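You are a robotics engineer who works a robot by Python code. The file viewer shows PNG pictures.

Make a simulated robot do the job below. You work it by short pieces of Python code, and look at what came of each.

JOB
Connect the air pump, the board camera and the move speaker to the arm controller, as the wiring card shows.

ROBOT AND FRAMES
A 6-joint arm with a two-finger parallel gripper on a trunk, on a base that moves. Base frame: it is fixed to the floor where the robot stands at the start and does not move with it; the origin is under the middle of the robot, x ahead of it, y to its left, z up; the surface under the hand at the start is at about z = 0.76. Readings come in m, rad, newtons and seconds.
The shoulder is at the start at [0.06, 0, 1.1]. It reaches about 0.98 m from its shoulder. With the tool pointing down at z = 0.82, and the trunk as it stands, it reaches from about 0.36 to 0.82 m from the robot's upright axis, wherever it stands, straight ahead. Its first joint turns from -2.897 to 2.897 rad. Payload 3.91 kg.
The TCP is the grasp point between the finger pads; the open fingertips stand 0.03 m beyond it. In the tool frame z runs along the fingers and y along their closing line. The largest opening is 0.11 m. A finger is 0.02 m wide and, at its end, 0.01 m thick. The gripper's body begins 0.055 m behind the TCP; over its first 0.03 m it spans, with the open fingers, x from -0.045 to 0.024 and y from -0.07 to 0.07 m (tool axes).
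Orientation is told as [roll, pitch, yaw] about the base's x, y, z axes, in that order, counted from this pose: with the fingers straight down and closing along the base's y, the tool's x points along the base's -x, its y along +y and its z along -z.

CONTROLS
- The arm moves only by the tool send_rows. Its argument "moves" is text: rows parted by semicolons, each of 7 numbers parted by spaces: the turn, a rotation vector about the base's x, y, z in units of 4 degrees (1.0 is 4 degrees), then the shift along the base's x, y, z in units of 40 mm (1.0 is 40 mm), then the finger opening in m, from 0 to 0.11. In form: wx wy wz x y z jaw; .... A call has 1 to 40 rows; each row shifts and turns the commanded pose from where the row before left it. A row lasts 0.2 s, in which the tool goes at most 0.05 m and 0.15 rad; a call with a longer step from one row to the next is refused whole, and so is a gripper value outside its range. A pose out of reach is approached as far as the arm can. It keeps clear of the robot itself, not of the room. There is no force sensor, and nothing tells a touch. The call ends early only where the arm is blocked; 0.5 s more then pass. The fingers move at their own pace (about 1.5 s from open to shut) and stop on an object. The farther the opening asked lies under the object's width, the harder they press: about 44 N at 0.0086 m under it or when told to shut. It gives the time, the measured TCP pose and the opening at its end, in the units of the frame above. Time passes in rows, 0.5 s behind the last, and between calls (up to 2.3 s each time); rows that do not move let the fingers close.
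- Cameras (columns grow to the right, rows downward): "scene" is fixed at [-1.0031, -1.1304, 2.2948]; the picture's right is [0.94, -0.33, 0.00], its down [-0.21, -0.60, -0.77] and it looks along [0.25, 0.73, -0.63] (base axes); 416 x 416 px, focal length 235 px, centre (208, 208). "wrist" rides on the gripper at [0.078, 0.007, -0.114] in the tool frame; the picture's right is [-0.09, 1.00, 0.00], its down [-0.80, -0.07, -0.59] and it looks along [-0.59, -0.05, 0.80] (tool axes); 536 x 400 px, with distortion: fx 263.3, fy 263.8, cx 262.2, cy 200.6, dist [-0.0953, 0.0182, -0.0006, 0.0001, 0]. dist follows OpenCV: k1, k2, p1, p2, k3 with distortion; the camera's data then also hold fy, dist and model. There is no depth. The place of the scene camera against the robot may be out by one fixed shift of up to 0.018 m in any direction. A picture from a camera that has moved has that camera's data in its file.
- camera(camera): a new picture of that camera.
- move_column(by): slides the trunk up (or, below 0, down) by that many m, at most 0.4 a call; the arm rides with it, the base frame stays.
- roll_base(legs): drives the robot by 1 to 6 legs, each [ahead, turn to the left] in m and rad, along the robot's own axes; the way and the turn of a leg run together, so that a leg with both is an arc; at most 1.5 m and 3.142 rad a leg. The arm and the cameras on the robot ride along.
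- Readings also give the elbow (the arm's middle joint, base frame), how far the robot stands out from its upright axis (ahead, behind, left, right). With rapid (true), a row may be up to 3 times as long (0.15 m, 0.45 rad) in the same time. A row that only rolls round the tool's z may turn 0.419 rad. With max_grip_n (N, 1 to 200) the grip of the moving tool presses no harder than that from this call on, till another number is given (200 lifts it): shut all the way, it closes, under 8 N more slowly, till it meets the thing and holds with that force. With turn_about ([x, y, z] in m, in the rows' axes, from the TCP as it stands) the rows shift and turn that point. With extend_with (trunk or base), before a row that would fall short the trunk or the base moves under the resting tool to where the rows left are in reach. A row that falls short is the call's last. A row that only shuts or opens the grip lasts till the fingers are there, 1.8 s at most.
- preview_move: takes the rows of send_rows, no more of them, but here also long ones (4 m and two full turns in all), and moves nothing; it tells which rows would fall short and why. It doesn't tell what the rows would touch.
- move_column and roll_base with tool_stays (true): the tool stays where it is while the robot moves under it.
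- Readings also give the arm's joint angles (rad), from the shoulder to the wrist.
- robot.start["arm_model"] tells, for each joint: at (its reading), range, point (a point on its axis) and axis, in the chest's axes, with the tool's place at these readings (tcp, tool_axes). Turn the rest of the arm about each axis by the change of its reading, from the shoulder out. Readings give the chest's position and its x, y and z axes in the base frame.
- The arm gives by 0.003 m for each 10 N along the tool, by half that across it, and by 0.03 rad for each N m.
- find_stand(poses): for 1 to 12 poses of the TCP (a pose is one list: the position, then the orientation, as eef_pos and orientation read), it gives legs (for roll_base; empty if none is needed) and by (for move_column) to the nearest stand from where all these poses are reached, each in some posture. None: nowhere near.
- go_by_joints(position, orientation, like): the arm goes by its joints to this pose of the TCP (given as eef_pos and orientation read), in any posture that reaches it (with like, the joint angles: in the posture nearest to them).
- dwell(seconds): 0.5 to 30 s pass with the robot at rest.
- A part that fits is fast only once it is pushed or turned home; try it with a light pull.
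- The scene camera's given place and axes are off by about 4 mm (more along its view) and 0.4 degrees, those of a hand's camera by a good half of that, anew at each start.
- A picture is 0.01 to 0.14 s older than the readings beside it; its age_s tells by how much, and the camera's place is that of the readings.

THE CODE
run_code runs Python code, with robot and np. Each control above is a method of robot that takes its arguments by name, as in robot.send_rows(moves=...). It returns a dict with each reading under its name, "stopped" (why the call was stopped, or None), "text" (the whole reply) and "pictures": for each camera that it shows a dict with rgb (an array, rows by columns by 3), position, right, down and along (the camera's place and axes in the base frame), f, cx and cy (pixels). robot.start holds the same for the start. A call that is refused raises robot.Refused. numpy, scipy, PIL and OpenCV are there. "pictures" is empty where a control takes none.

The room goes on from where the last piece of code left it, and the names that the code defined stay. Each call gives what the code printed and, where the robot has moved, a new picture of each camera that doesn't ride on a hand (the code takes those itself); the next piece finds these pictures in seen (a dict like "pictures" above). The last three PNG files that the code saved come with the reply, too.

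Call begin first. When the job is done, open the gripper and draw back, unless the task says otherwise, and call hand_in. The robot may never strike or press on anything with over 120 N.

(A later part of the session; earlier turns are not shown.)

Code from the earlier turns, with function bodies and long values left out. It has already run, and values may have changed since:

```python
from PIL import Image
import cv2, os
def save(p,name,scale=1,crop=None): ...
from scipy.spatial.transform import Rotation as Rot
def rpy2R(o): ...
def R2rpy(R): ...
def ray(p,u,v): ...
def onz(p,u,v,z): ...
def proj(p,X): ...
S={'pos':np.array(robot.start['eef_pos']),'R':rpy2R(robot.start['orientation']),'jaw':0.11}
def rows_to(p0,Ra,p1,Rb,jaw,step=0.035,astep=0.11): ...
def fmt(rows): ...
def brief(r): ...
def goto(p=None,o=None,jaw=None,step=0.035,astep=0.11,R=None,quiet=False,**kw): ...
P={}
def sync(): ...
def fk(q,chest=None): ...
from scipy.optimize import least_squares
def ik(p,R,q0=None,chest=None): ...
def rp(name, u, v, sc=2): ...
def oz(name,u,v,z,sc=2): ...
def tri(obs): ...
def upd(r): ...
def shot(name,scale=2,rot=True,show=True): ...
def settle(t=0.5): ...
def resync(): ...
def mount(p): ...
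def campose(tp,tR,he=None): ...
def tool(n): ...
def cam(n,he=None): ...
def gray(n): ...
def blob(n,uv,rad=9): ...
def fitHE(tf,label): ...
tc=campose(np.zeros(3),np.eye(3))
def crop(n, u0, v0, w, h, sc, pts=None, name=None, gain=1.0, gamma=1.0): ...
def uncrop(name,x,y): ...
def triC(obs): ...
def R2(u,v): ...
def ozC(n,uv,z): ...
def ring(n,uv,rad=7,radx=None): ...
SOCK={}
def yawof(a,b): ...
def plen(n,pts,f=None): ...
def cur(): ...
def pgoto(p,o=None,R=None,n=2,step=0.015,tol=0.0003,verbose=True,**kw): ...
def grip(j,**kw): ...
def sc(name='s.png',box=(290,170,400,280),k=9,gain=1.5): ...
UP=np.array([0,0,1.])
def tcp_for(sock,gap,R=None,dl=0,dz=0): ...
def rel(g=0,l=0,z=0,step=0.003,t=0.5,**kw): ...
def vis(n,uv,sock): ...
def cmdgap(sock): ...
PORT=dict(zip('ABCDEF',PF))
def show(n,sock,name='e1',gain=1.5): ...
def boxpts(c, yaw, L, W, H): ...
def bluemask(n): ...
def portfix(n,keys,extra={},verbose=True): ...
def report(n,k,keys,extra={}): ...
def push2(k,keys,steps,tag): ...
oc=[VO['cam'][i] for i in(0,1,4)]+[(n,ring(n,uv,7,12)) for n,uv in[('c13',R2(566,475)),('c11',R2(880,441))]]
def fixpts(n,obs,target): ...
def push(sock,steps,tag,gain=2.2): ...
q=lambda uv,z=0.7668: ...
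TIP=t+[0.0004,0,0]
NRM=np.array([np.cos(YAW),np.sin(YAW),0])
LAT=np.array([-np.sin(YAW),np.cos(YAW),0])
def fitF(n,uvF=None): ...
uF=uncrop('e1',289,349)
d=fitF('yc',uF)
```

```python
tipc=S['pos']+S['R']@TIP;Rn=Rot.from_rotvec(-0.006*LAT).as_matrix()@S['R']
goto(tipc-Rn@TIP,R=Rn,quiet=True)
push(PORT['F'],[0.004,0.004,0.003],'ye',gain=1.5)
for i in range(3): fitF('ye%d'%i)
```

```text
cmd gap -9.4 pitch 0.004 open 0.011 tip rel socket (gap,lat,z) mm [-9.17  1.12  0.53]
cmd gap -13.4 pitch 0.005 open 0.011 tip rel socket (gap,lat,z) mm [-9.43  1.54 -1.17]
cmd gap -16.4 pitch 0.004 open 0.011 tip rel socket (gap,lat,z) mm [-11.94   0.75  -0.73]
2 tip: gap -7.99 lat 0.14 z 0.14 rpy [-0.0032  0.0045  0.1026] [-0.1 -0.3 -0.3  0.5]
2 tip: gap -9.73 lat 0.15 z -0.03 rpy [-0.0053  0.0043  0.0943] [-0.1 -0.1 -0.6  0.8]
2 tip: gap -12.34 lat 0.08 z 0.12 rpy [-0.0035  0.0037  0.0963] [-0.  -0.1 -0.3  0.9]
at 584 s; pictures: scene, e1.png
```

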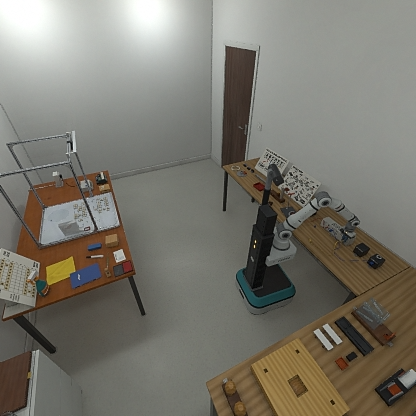

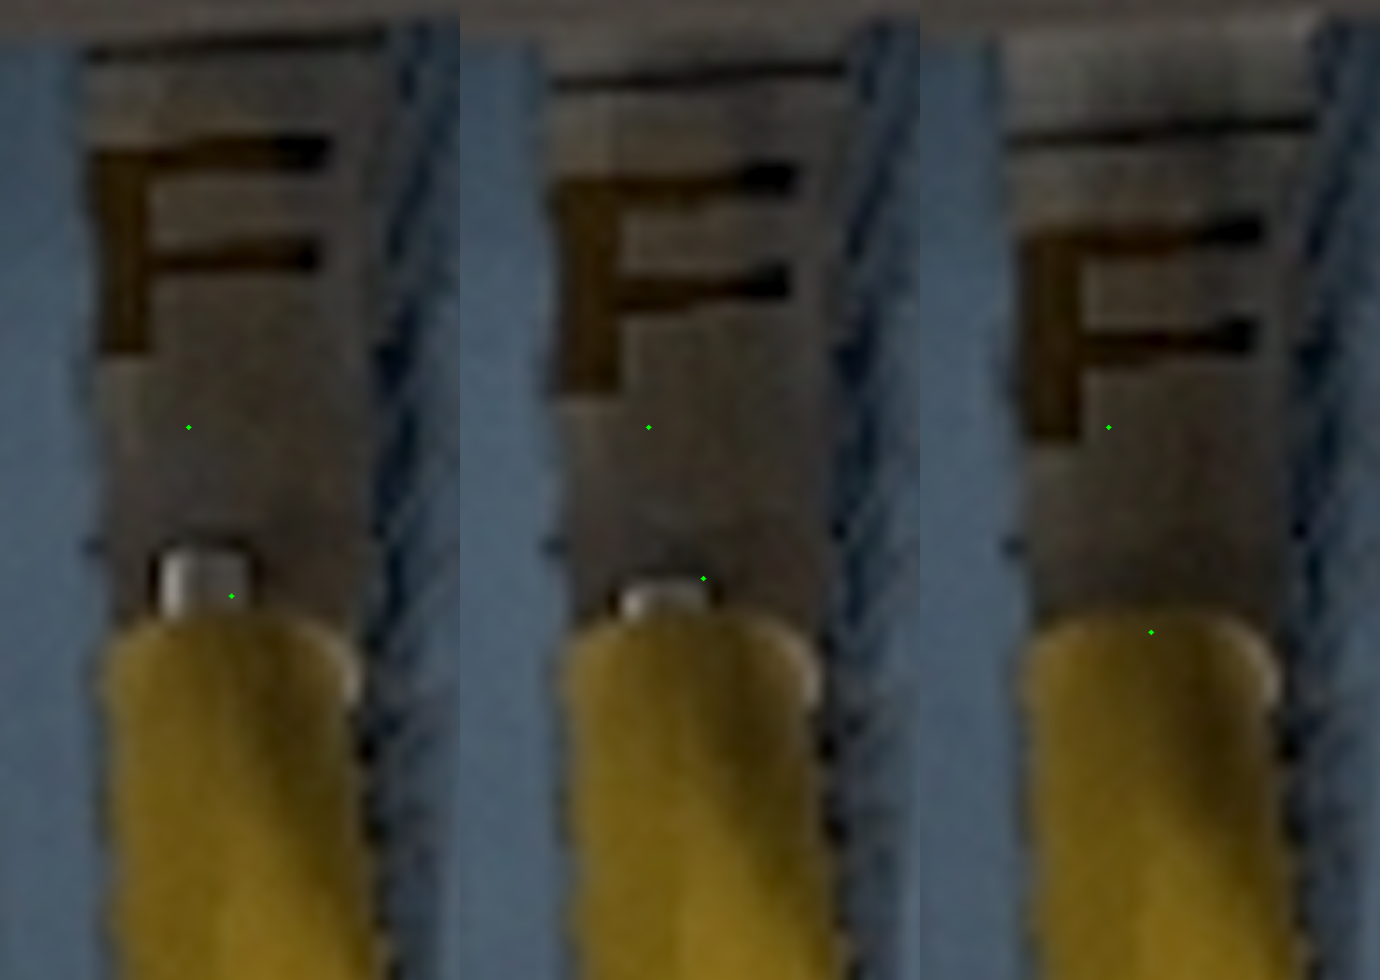

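```python
push(PORT['F'],[0.002,0.0015,0.0015],'yf',gain=1.5)
for i in range(3): fitF('yf%d'%i)
```

```text
cmd gap -18.4 pitch 0.006 open 0.011 tip rel socket (gap,lat,z) mm [-13.42   0.69  -1.35]
cmd gap -19.9 pitch 0.007 open 0.011 tip rel socket (gap,lat,z) mm [-14.15   1.48  -0.7 ]
cmd gap -21.4 pitch 0.011 open 0.011 tip rel socket (gap,lat,z) mm [-13.86   0.5    0.58]
2 tip: gap -13.99 lat 0.09 z 0.03 rpy [-0.0043  0.0051  0.0957] [ 0.  -0.  -0.5  0.8]
2 tip: gap -14.58 lat 0.06 z 0.16 rpy [-0.0032  0.0071  0.0969] [-0.1 -0.  -0.4  0.6]
2 tip: gap -14.44 lat -0.01 z 0.42 rpy [-0.0029  0.0104  0.0977] [-0.1 -0.   0.2  0.2]
at 587 s; pictures: scene, e1.png
```

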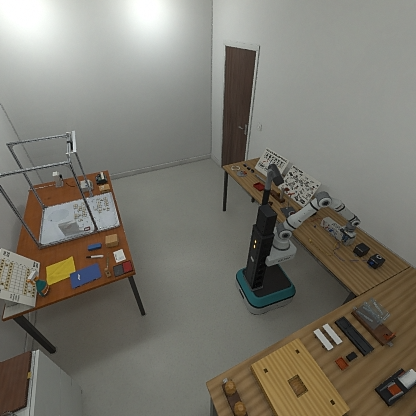

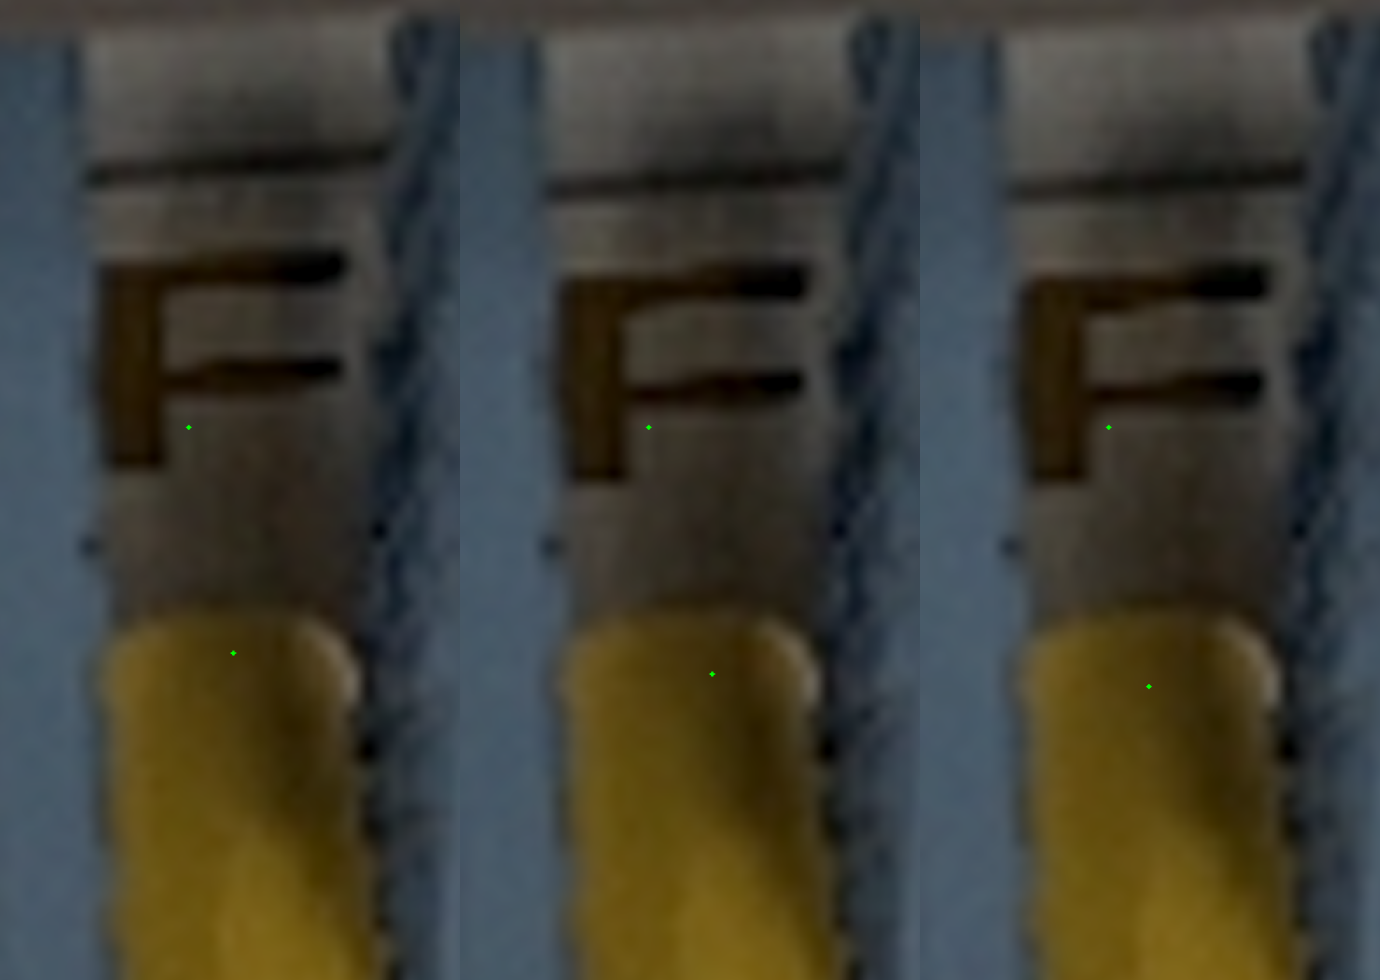

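```python
push(PORT['F'],[-0.006,-0.002,0.004],'yg',gain=1.5)
for i in range(3): fitF('yg%d'%i)
rel(-0.002,step=0.001)
grip(0.03)
goto(S['pos']+[0,0,0.06]-0.003*NRM,step=0.008,quiet=True);settle();shot('z4')
goto([0.48,-0.17,0.98],step=0.02,quiet=True,jaw=0.09)
goto([0.38,-0.14,0.98],[0,0.15,0.1],step=0.02,quiet=True);settle();shot('z5')
```

```text
cmd gap -15.4 pitch -0.001 open 0.011 tip rel socket (gap,lat,z) mm [-14.81  -1.03   0.9 ]
cmd gap -13.4 pitch -0.005 open 0.011 tip rel socket (gap,lat,z) mm [-14.95  -1.05   1.07]
cmd gap -17.4 pitch 0.003 open 0.011 tip rel socket (gap,lat,z) mm [-14.78   0.16  -0.08]
2 tip: gap -14.41 lat -0.04 z 0.50 rpy [-0.0013 -0.0004  0.0994] [ 0.1 -0.3  0.2  0.6]
2 tip: gap -14.41 lat -0.03 z 0.55 rpy [-0.0032 -0.0048  0.099 ] [ 0.1 -0.2  0.2  0.5]
2 tip: gap -14.58 lat 0.04 z 0.24 rpy [-0.0021  0.0028  0.0991] [ 0.  -0.1 -0.2  0.5]
opening 0.0296
at 600 s; pictures: scene, e1.png, z4.png, z5.png
```

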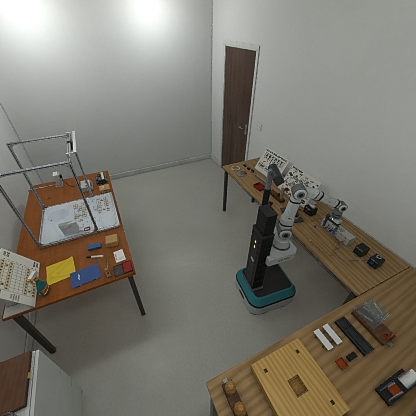

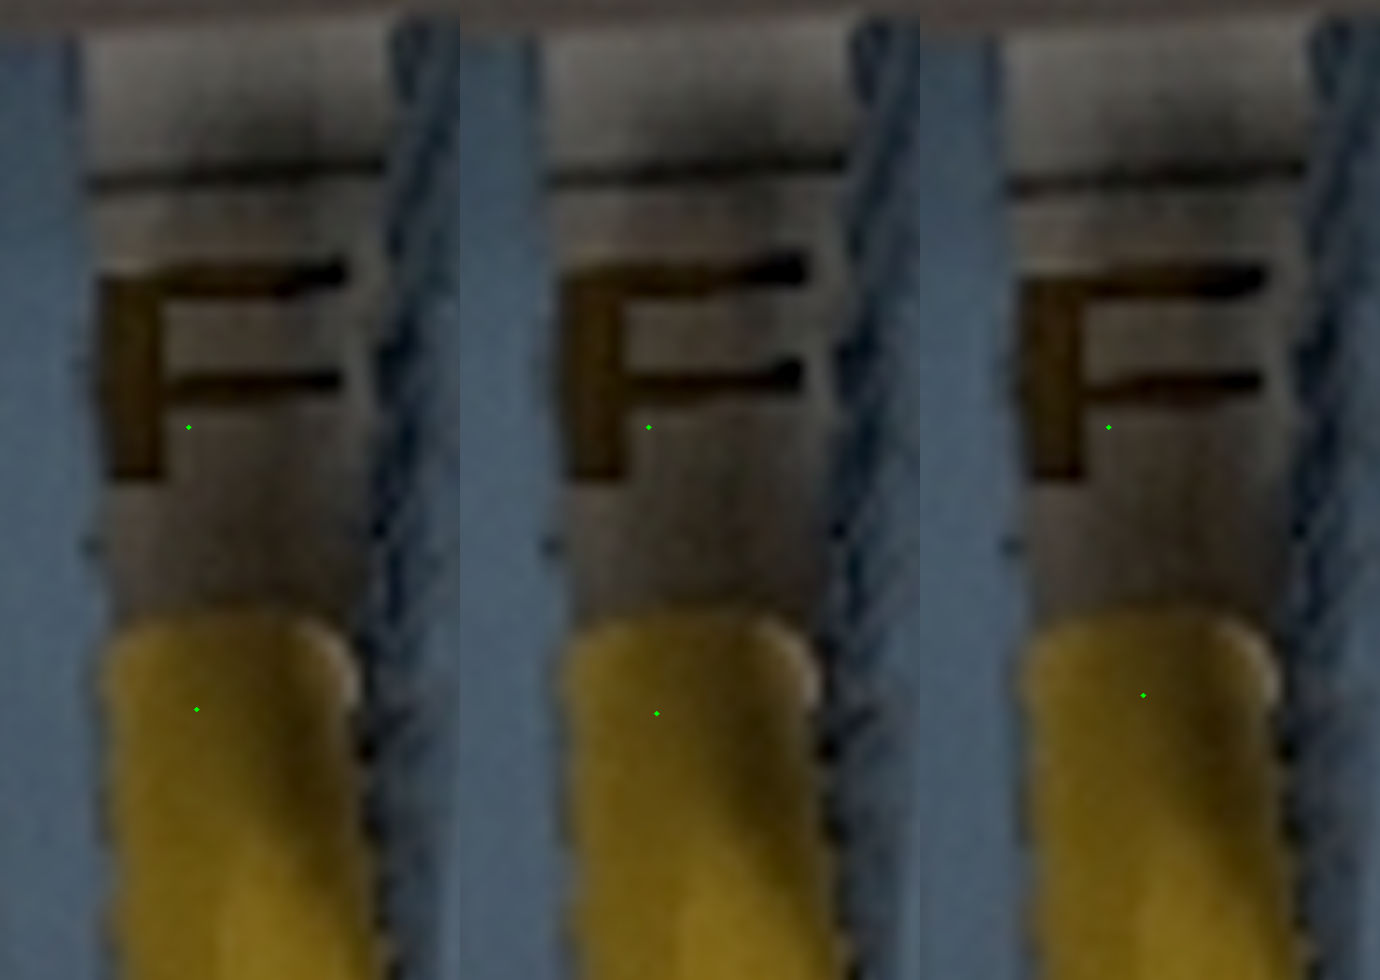

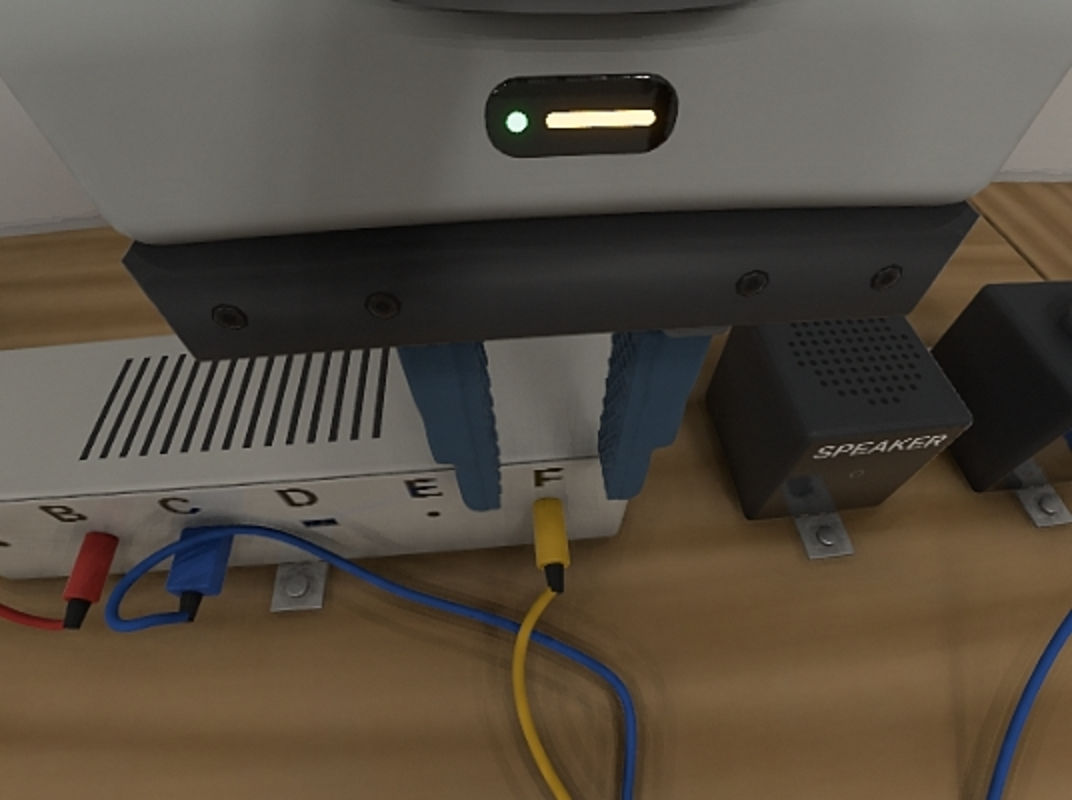

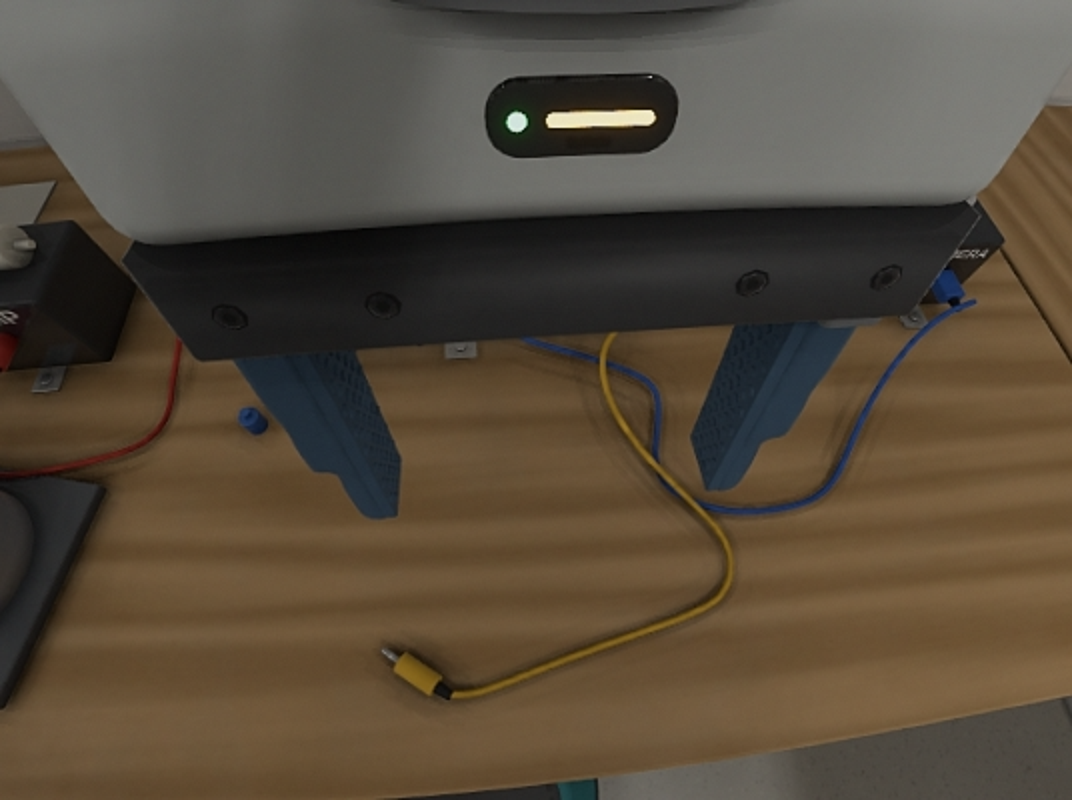

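```python
A=ozC('z5',R2(382,650),0.7668);B=ozC('z5',R2(451,696),0.7668);d=A-B;yw=np.arctan2(d[1],d[0]);print(A,B,np.linalg.norm(d),yw)
c=A-0.029*d/np.linalg.norm(d)
for cz in(0.91,0.85,0.80,0.75):
    print(cz,ik(np.array([c[0],c[1],0.791]),rpy2R([0,0,yw]),chest=[0,0,cz])[0],ik(np.array([0.57,-0.325,0.83]),rpy2R([0,0,0.1]),chest=[0,0,cz])[0])
```

```text
[ 0.3295 -0.0464  0.7668] [ 0.3062 -0.0888  0.7668] 0.04833974887858574 1.0669410064064684
0.91 [ 0.2741  0.0602  0.      2.6036 -0.0001  0.4778 -1.3408] [ 0.5674  0.6551  0.      1.49   -0.      0.9965 -0.6673]
0.85 [ 0.2741 -0.1051  0.      2.5366 -0.0001  0.7101 -1.3409] [ 0.5674  0.5927  0.      1.4248 -0.      1.1241 -0.6673]
0.8 [ 0.2741 -0.2088  0.      2.4598 -0.      0.8907 -1.3409] [ 0.5674  0.5546  0.      1.3492  0.      1.2378 -0.6673]
0.75 [ 0.2741 -0.2829  0.      2.3672 -0.      1.0574 -1.3409] [ 0.5674  0.531   0.      1.2518  0.      1.3589 -0.6673]
at 600 s; pictures: none, as the robot has not moved
```

```python
goto([0.38,-0.12,0.93],[0,0,0.5],step=0.02,jaw=0.03,quiet=True)
r=robot.move_column(by=-0.08,tool_stays=True);upd(r);print(r['text']);settle()
S['pos'],S['R']=cur()
goto([c[0],c[1],0.86],[0,0,yw],step=0.015,quiet=True);settle()
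pgoto([c[0],c[1],0.82],[0,0,yw],n=1,step=0.01);shot('y1');print(S['last']['joint angles'])
crop('y1',*proj(cam('y1'),c)[0],100,100,9,None,'e1',gain=1.6);
```

```text
time: 603.5
eef_pos: [0.379, -0.1193, 0.9308]
orientation: [-0.007, 0.006, 0.492]
opening: 0.0303
joint angles: [0.356, -0.141, 0.0, 2.075, -0.007, 1.206, -0.848]
elbow: [0.0394, 0.0071, 1.2294]
trunk travel left (down, up): [-0.255, 0.355]
robot x, y, heading: [0.0024, -0.004, 0.001]
stands out: [0.429, 0.26, 0.263, 0.263]
chest position: [-0.0016, 0.001, 0.8309]
chest axes: [[1.0, 0.0, 0.0], [0.0, 1.0, 0.0], [0.0, 0.0, 1.0]]
at [ 0.3149 -0.0724  0.8189] err mm [-0.6  -0.6  -1.08] ang [ 0.006 -0.     0.004] open 0.0303
[0.283, -0.199, 0.0, 2.461, 0.007, 0.881, -1.358]
at 608 s; pictures: scene, y1.png, e1.png
```

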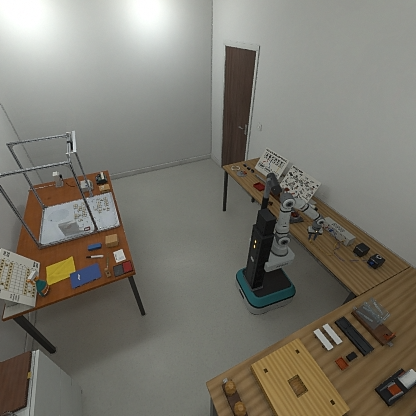

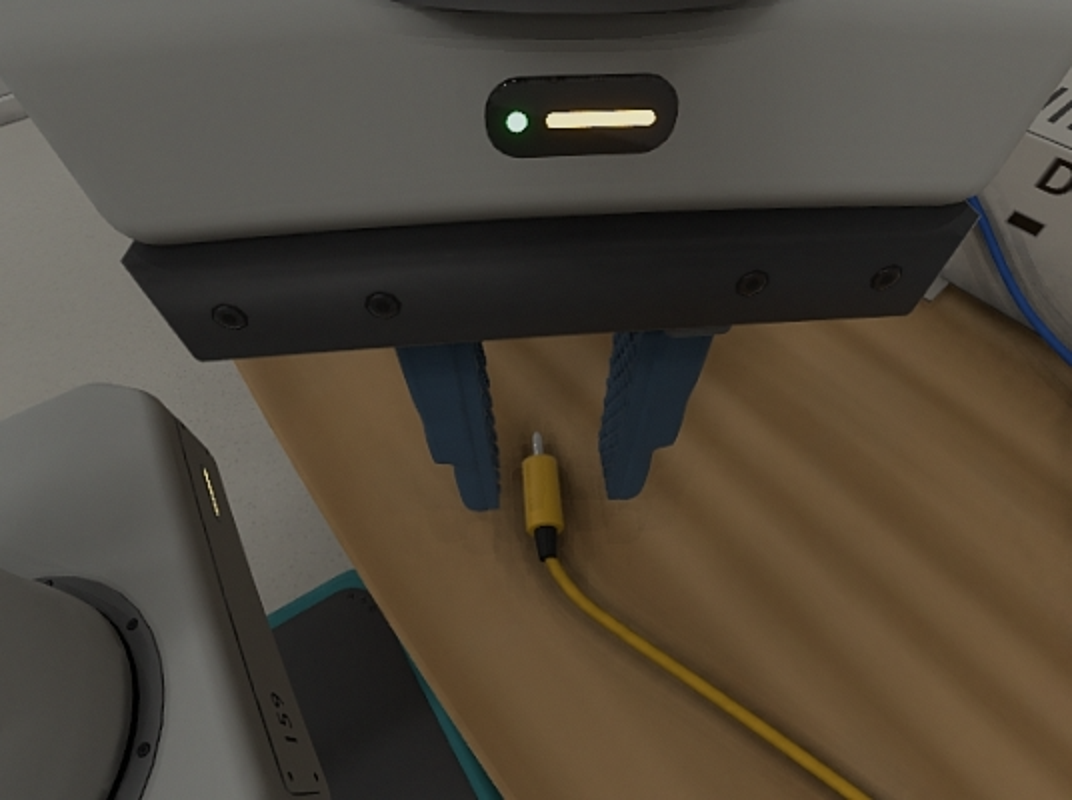

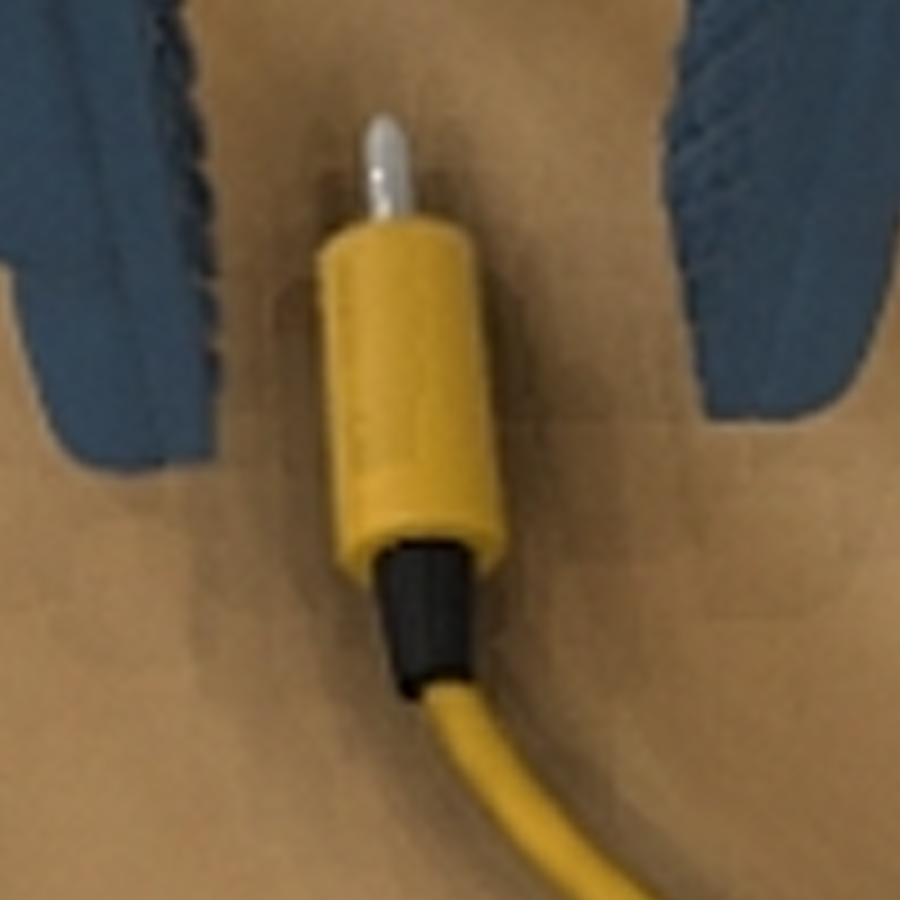

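```python
a=ozC('y1',uncrop('e1',383,113),0.7668);b=ozC('y1',uncrop('e1',434,682),0.7668);print(a,b,np.linalg.norm(a-b))
oa=('y1',uncrop('e1',383,116));ob=('y1',uncrop('e1',434,682));c=(a+b)/2
goto([c[0],c[1],0.85],step=0.015,quiet=True,jaw=0.09)
goto([c[0]+0.01,c[1]-0.005,0.85],[0,0,yw-1.57],quiet=True)
goto([c[0]+0.0,c[1]-0.0,0.82],[0,-0.15,yw-1.57],step=0.01,quiet=True);r=settle();print(r['joint angles']);shot('y2',show=False)
crop('y2',*proj(cam('y2'),c)[0],110,60,10,proj(cam('y2'),[a,b]),'e2',gain=1.6);
```

```text
[ 0.3278 -0.0439  0.7668] [ 0.3045 -0.086   0.7668] 0.04813760794633238
[0.223, -0.281, 0.0, 2.534, -0.054, 0.742, 0.312]
at 614 s; pictures: scene, e2.png
```

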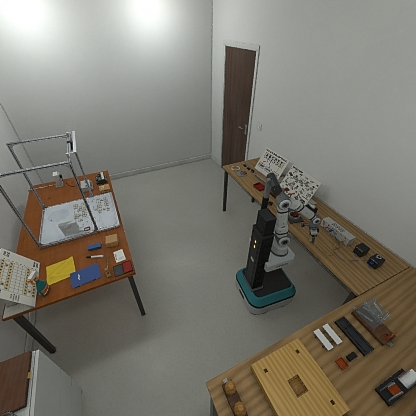

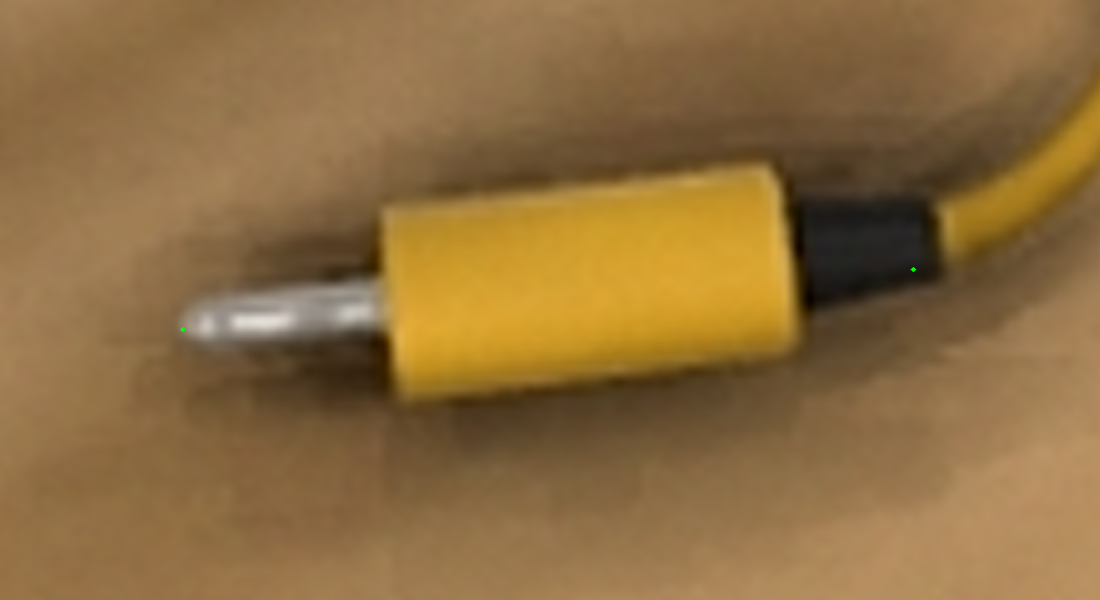

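```python
A,e1_=triC([oa,('y2',uncrop('e2',180,327))]);B,e2_=triC([ob,('y2',uncrop('e2',943,237))]);d=A-B
print(A,e1_,B,e2_,np.linalg.norm(d),'pitch',np.arctan2(-d[2],np.hypot(*d[:2])),'yaw',np.arctan2(d[1],d[0]))
# axis from the two silhouette planes
def plane(n,u1,u2):
    d1=ray(cam(n),*u1)[1];d2=ray(cam(n),*u2)[1];nn=np.cross(d1,d2);return nn/np.linalg.norm(nn)
n1=plane('y1',uncrop('e1',383,130),uncrop('e1',434,682));n2=plane('y2',uncrop('e2',392,307),uncrop('e2',790,257));n3=plane('y2',uncrop('e2',185,327),uncrop('e2',943,237))
for nn in(n2,n3):
    v=np.cross(n1,nn);v*=np.sign(v[1]);print(np.arctan2(-v[2],np.hypot(*v[:2])),np.arctan2(v[1],v[0]))
```

```text
[ 0.328  -0.0439  0.7666] [0.0002 0.0002] [ 0.3036 -0.0872  0.7708] [0.0001 0.0001] 0.049858057050465844 pitch 0.08550915318907369 yaw 1.0589380248697529
0.08070790470538033 1.0648843146458387
0.06796253781180528 1.065302353122115
at 614 s; pictures: none, as the robot has not moved
```

```python
yw=1.063;pit=0.075;Rg=rpy2R([0,pit,yw])
T0=np.array([-0.0285,-0.0002,0.024]);tgt=A-Rg@T0;print(tgt)
goto([c[0],c[1],0.85],step=0.015,quiet=True)
goto(tgt+[0,0,0.05],R=Rg,jaw=0.03,quiet=True);settle(1)
pgoto(tgt+[0,0,0.012],R=Rg,n=1,step=0.008)
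pgoto(tgt,R=Rg,n=1,step=0.003)
shot('m1',show=False);print(S['last']['eef_pos'])
grip(0.0,max_grip_n=40);settle();print(cur()[0],S['last']['eef_pos'],S['last']['opening'],R2rpy(cur()[1]))
shot('m2z',show=False)
goto(S['pos']+[0,0,0.04],step=0.008,quiet=True);settle();shot('m3z',show=False)
Image.fromarray(np.hstack([crop(n,258,180,40,110,8,None,gain=1.8) for n in('m1','m2z','m3z','m3y')])).save('e1.png')
```

```text
[ 0.3148 -0.0671  0.7927]
at [ 0.3146 -0.0665  0.8043] err mm [-0.2   0.55 -0.38] ang [-0.001 -0.002  0.001] open 0.0303
at [ 0.3153 -0.0677  0.7934] err mm [ 0.45 -0.6   0.79] ang [-0.    -0.001 -0.001] open 0.0303
[0.3159, -0.0693, 0.7931]
opening 0.0108
[ 0.3152 -0.0677  0.7932] [0.3159, -0.0693, 0.7929] 0.0108 [-0.0005  0.0749  1.0622]
at 627 s; pictures: scene, e1.png
```

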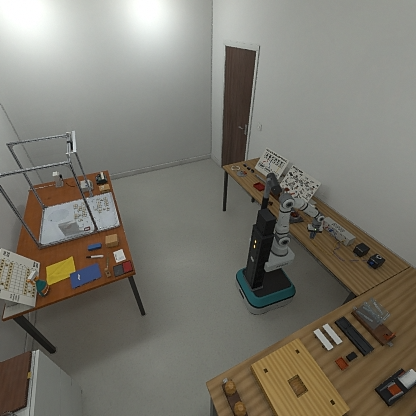

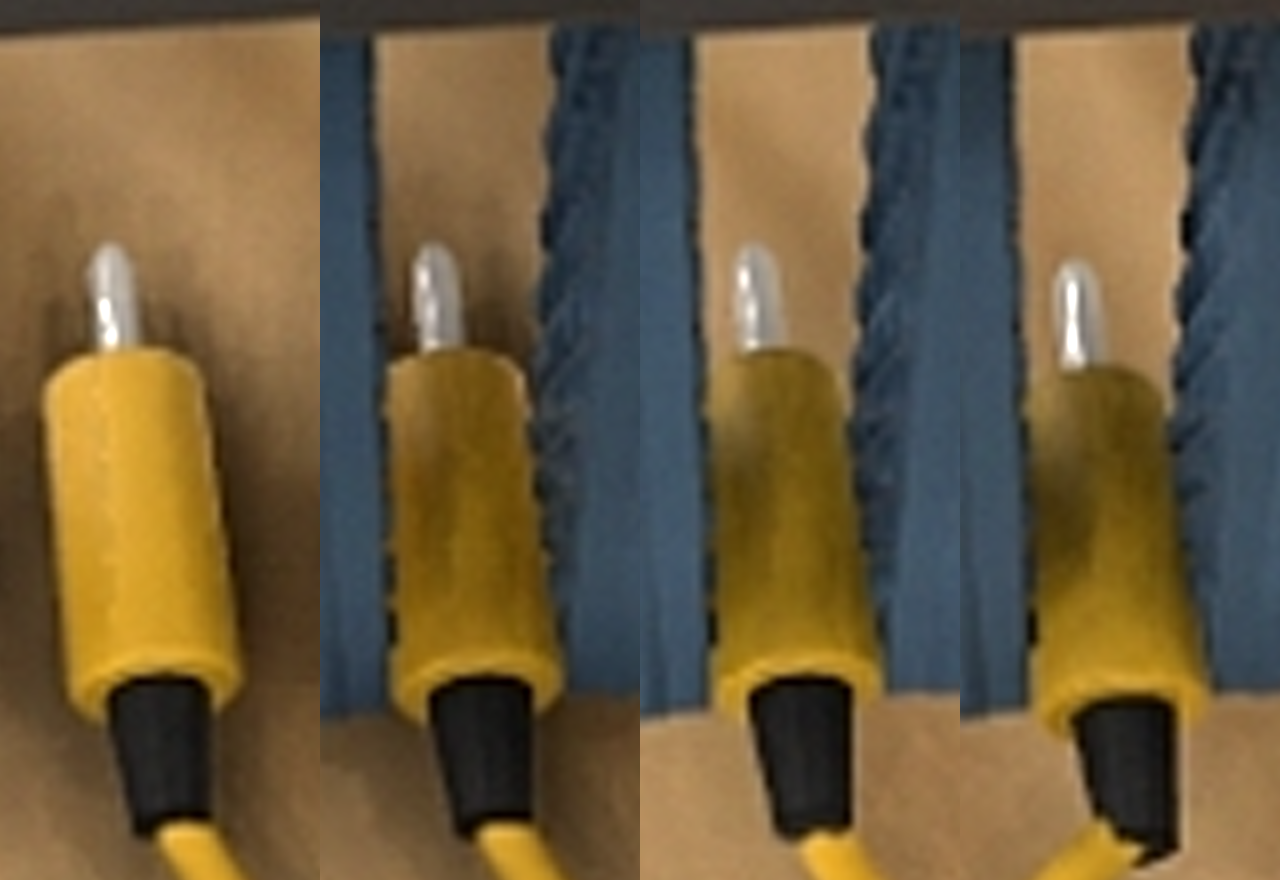

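```python
o,d=ray(tc,*uncrop('m3z',114,240));t=o+d*(0.0246-o[2])/d[2];TIP=t+[0.0004,0,0];print(TIP)
YAW=0.099;NRM=np.array([np.cos(YAW),np.sin(YAW),0]);LAT=np.array([-np.sin(YAW),np.cos(YAW),0])
goto([0.37,-0.16,0.97],[0,0,0.8],step=0.012,astep=0.08,quiet=True)
goto([0.42,-0.33,0.97],[0,0,0.4],step=0.012,astep=0.08,quiet=True)
goto([0.52,-0.33,0.90],[0,0,YAW],step=0.012,astep=0.08,quiet=True);settle();shot('za')
pgoto(tcp_for(SOCK['spk'],0.013),[0,0,YAW],step=0.008,n=1)
shot('zb');show('zb',SOCK['spk'],gain=2.2);print(S['last']['chest position'])
```

```text
[-0.0289 -0.0003  0.0246]
at [ 0.5397 -0.3256  0.8291] err mm [ 0.06  0.59 -0.67] ang [ 0.002 -0.001  0.001] open 0.0108
tip rel socket (gap,lat,z) mm [12.86  0.65 -0.65]
[-0.0015, 0.001, 0.8309]
at 640 s; pictures: scene, za.png, zb.png, e1.png
```

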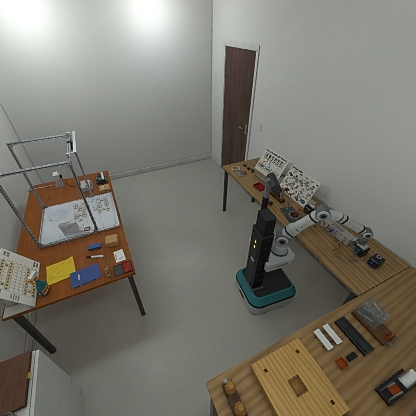

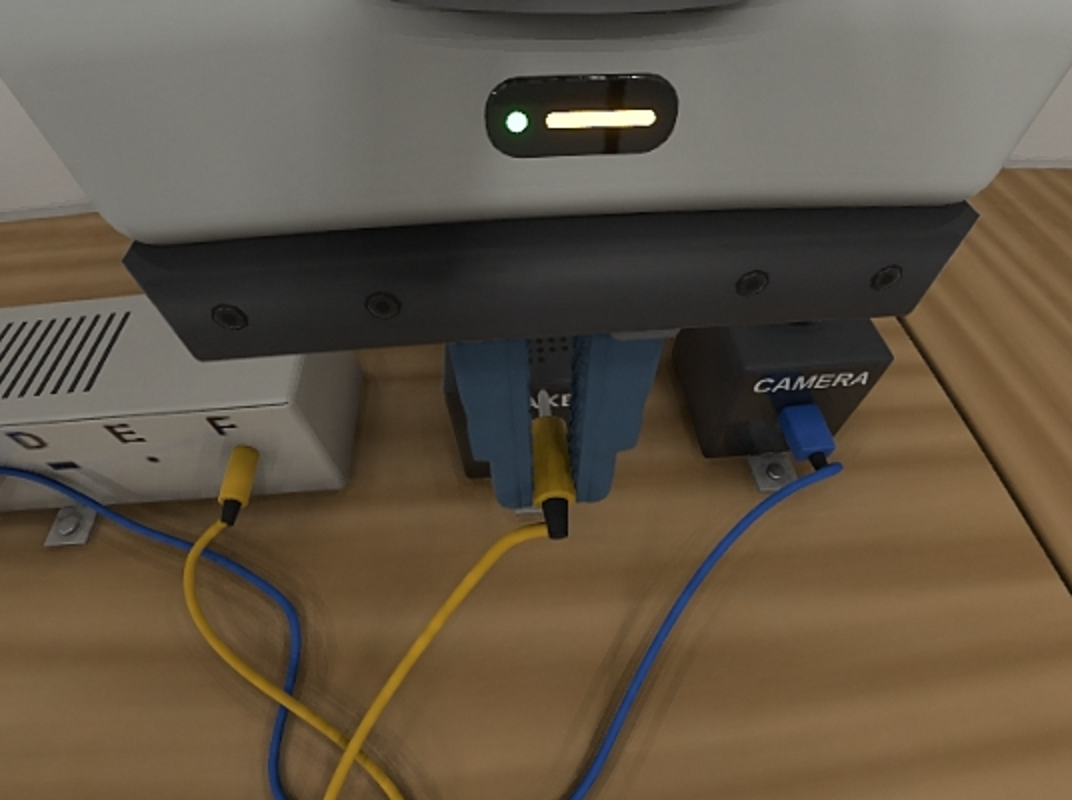

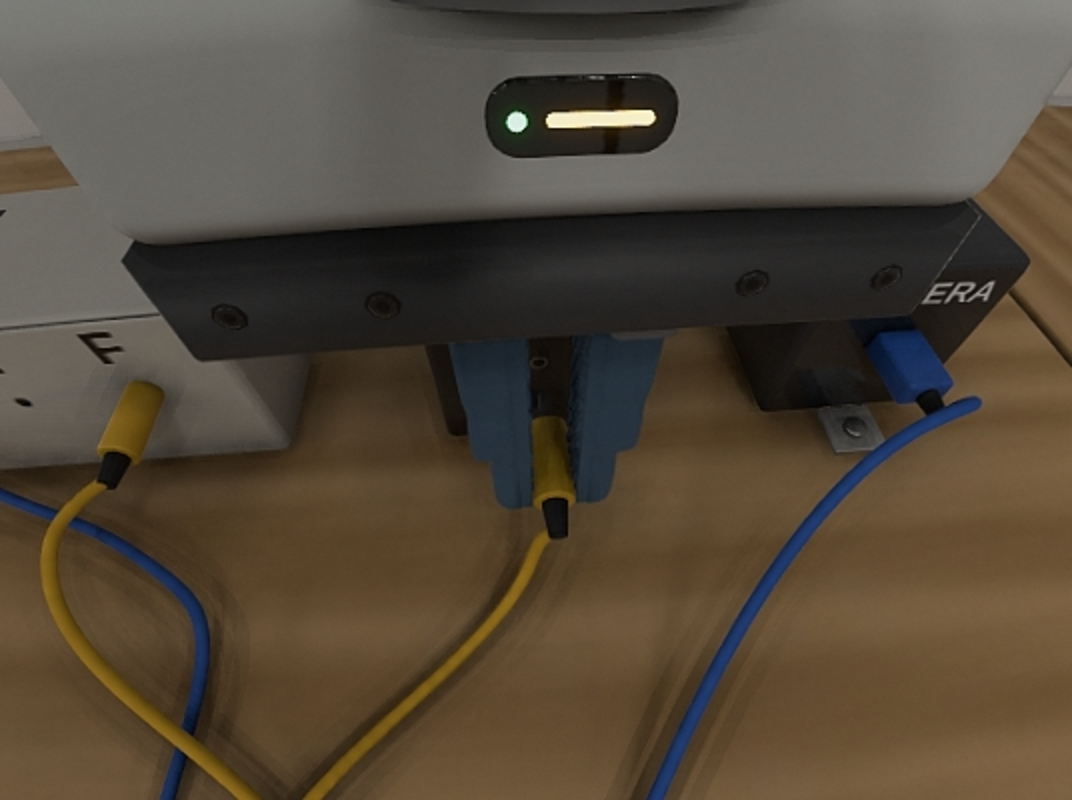

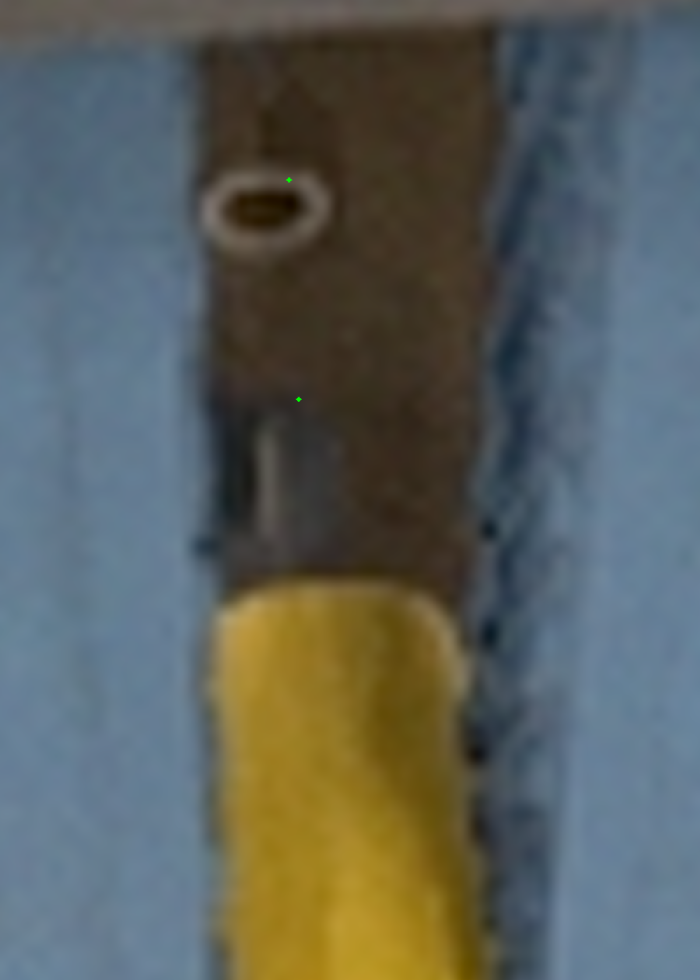

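```python
def rectify(c,img,ctr,w=0.04,h=0.016,res=0.0002):
    ys=np.arange(w/2,-w/2,-res);zs=np.arange(h/2,-h/2,-res);Yg,Zg=np.meshgrid(ys,zs)
    X=ctr+Yg[...,None]*LAT+Zg[...,None]*UP;uv=proj(c,X.reshape(-1,3)).reshape(*Yg.shape,2).astype(np.float32)
    return cv2.remap(img.astype(np.float32).mean(2),uv[...,0],uv[...,1],cv2.INTER_CUBIC)
# lettering of CAMERA, tied to the camera socket in earlier views
ctr=SOCK['cam']-0.017*LAT+0.024*UP
def anchored(n,X,uv):
    c=cam(n);o,d=ray(c,*uv);Xs=o+d*((X-o)@d);c=dict(c);c['position']=c['position']+(X-Xs);return c
ref=rectify(anchored('c13',SOCK['cam'],oc[3][1]),P['c13']['rgb'],ctr,0.024,0.014)
def letterpix(n):
    c=cam(n);im=rectify(c,P[n]['rgb'],ctr,0.034,0.024);m=cv2.matchTemplate(im,ref,cv2.TM_CCOEFF_NORMED);_,mx,_,(x,y)=cv2.minMaxLoc(m)
    X=ctr-(x-(im.shape[1]-ref.shape[1])/2)*0.0002*LAT-(y-(im.shape[0]-ref.shape[0])/2)*0.0002*UP;print('match',round(mx,2),(X-ctr)*1e3,end=' ');return proj(c,X)[0]
def fitS(n,uvS=None):
    tp,tR=tool(n);c=cam(n);obs=[(ctr,letterpix(n),0.4)]
    b=blob(n,proj(c,PORT['E'])[0],rad=6)
    if b is not None: obs.append((PORT['E'],b,0.4))
    if uvS is not None: obs.append((SOCK['spk'],uvS,0.12))
    def pose(x): return tp+x[:3],Rot.from_rotvec(x[3:]).as_matrix()@tR
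    def f(x):
        cc=campose(*pose(x));return np.concatenate([(proj(cc,X)[0]-b)/s_ for X,b,s_ in obs]+[x[:3]/0.002,x[3:]/0.003])
    s=least_squares(f,np.zeros(6),x_scale=0.001);p_,R_=pose(s.x);d=p_+R_@TIP-SOCK['spk']
    print(len(obs),'tip: gap %.2f lat %.2f z %.2f'%(-d@NRM*1e3,d@LAT*1e3,d[2]*1e3),'shift',s.x[:3]*1e3,s.fun[:-6].round(1));return d
d=fitS('zb',uncrop('e1',265,210))
Image.fromarray(np.clip(ref*1.5,0,255).astype(np.uint8)).resize((480,280)).save('e2.png')
```

```text
match 0.96 [ 0.0593 -0.5971 -1.8   ] 3 tip: gap 11.40 lat -0.64 z -0.31 shift [ 1.5526 -1.1434  0.3144] [-0.2 -1.1 -0.2 -1.4  0.1  0.8]
at 640 s; pictures: e2.png
```

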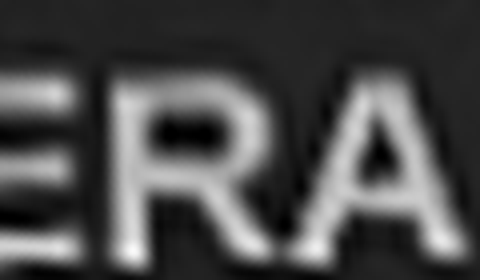

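```python
rel((-d@NRM)-0.003,-d@LAT,-d[2]+0.0002)
shot('zc',show=False);show('zc',SOCK['spk'],gain=2.6);fitS('zc');
```

```text
tip rel socket (gap,lat,z) mm [ 4.2   1.91 -0.74]
match 0.97 [-0.0988  0.9951 -1.    ] 1 tip: gap 4.30 lat 1.07 z 0.31 shift [-0.0158 -0.8318  1.0471] [-0.1  0. ]
at 641 s; pictures: scene, e1.png
```

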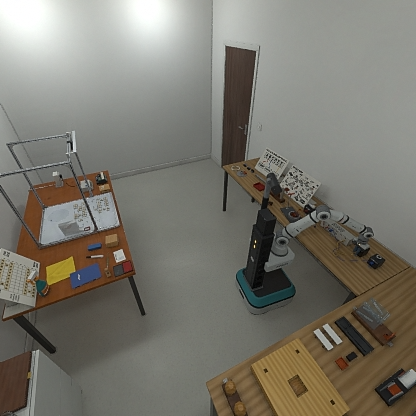

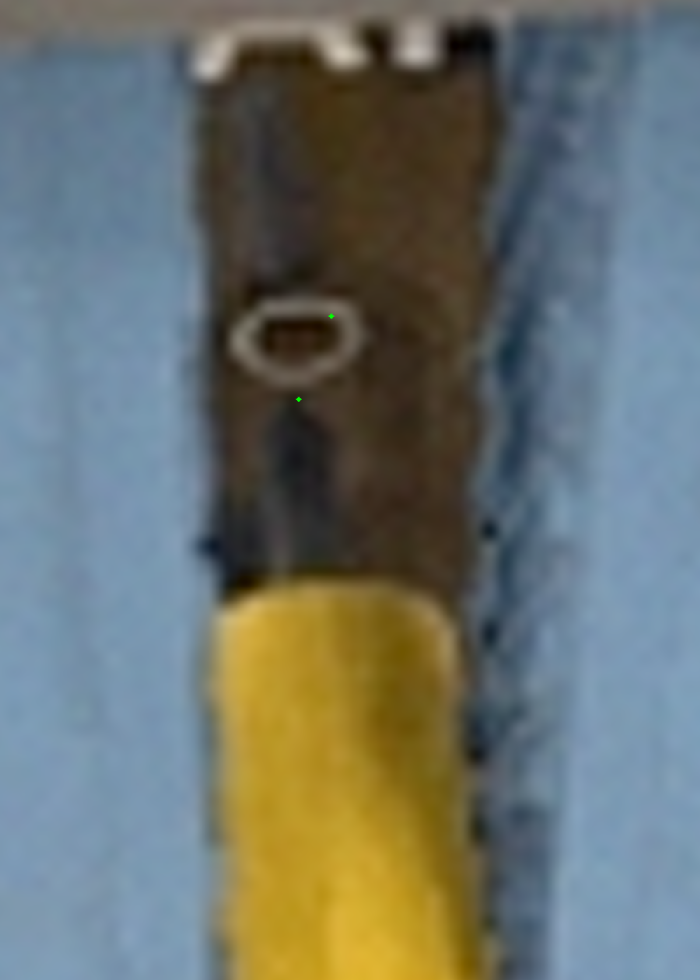

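```python
d=fitS('zc',uncrop('e1',297,340))
rel(0.001,-0.5*(d@LAT),float(np.clip(-d[2]+0.0001,-0.0004,0.0005)))
push(SOCK['spk'],[0.0025,0.002,0.002],'zd',gain=2.6)
```

```text
match 0.97 [-0.0988  0.9951 -1.    ] 2 tip: gap 3.43 lat 0.24 z -0.07 shift [ 0.9215 -1.5664  0.6701] [-0.1 -0.3 -0.   0.1]
cmd gap 1.1 pitch -0.001 open 0.0108 tip rel socket (gap,lat,z) mm [ 1.04  1.61 -0.67]
cmd gap -0.9 pitch -0.001 open 0.0108 tip rel socket (gap,lat,z) mm [-0.16  1.38  1.1 ]
cmd gap -2.9 pitch 0.001 open 0.0108 tip rel socket (gap,lat,z) mm [-1.9   1.6   1.25]
at 645 s; pictures: scene, e1.png
```

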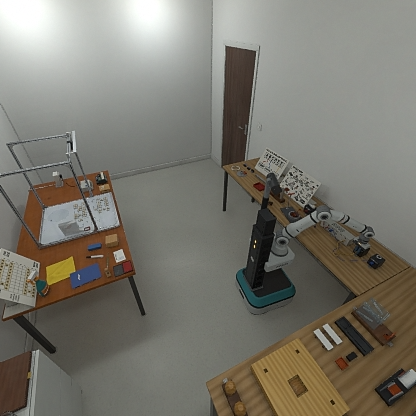

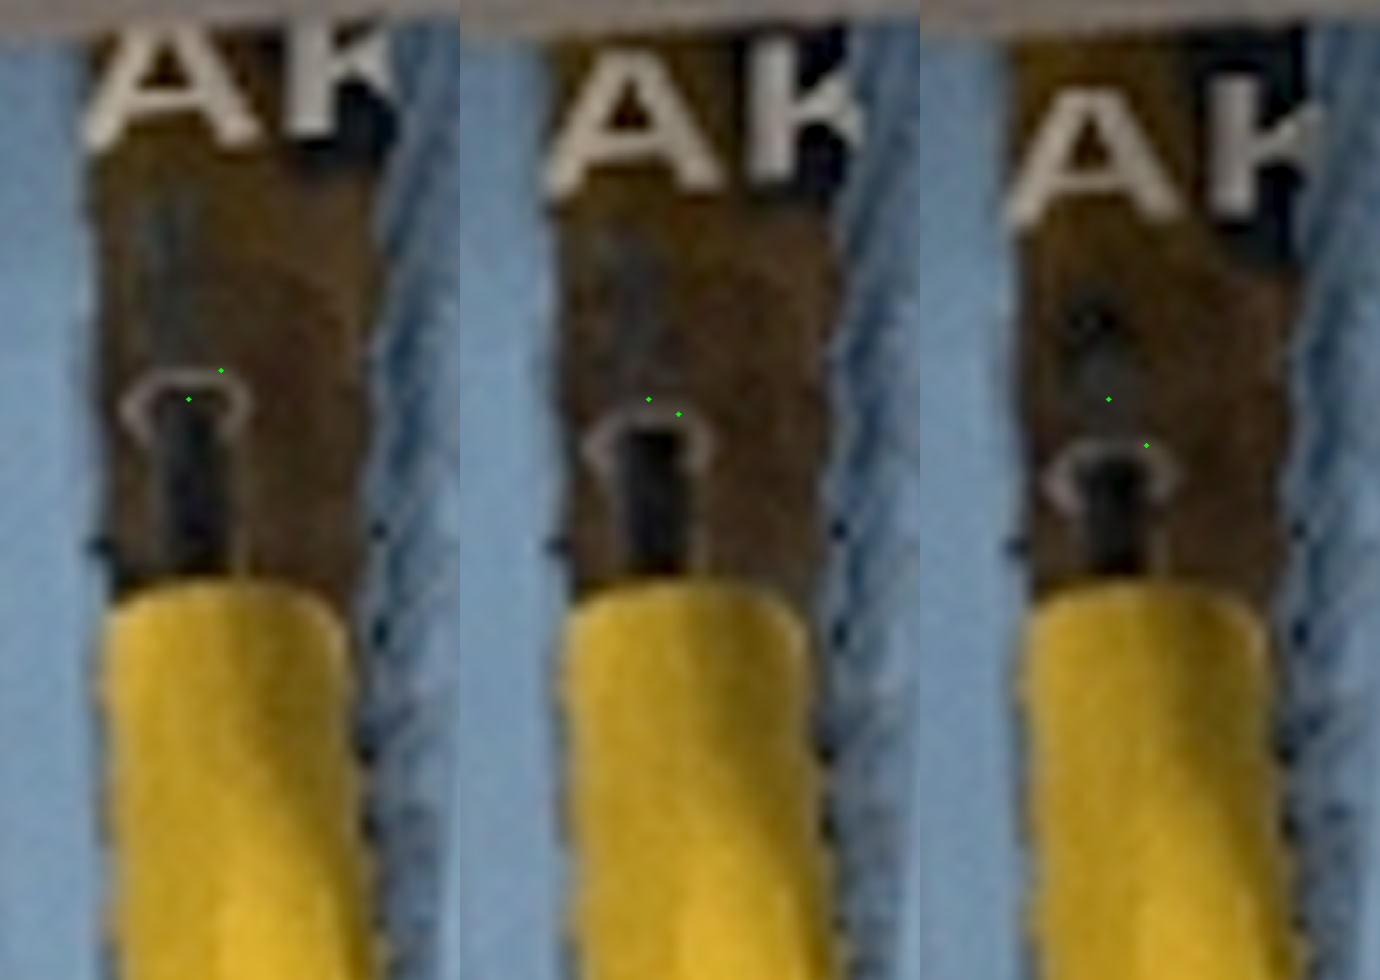

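```python
tipc=S['pos']+S['R']@TIP+0.0006*UP;Rn=Rot.from_rotvec(-0.003*LAT).as_matrix()@S['R']
goto(tipc-Rn@TIP,R=Rn,quiet=True)
push(SOCK['spk'],[0.005,0.004,0.003],'ze',gain=2.6)
```

```text
cmd gap -7.9 pitch 0.005 open 0.0108 tip rel socket (gap,lat,z) mm [-5.78  1.6   0.24]
cmd gap -11.9 pitch 0.006 open 0.0108 tip rel socket (gap,lat,z) mm [-8.63 -0.55  0.57]
cmd gap -14.9 pitch 0.006 open 0.0108 tip rel socket (gap,lat,z) mm [-12.16  -0.67   0.63]
at 650 s; pictures: scene, e1.png
```

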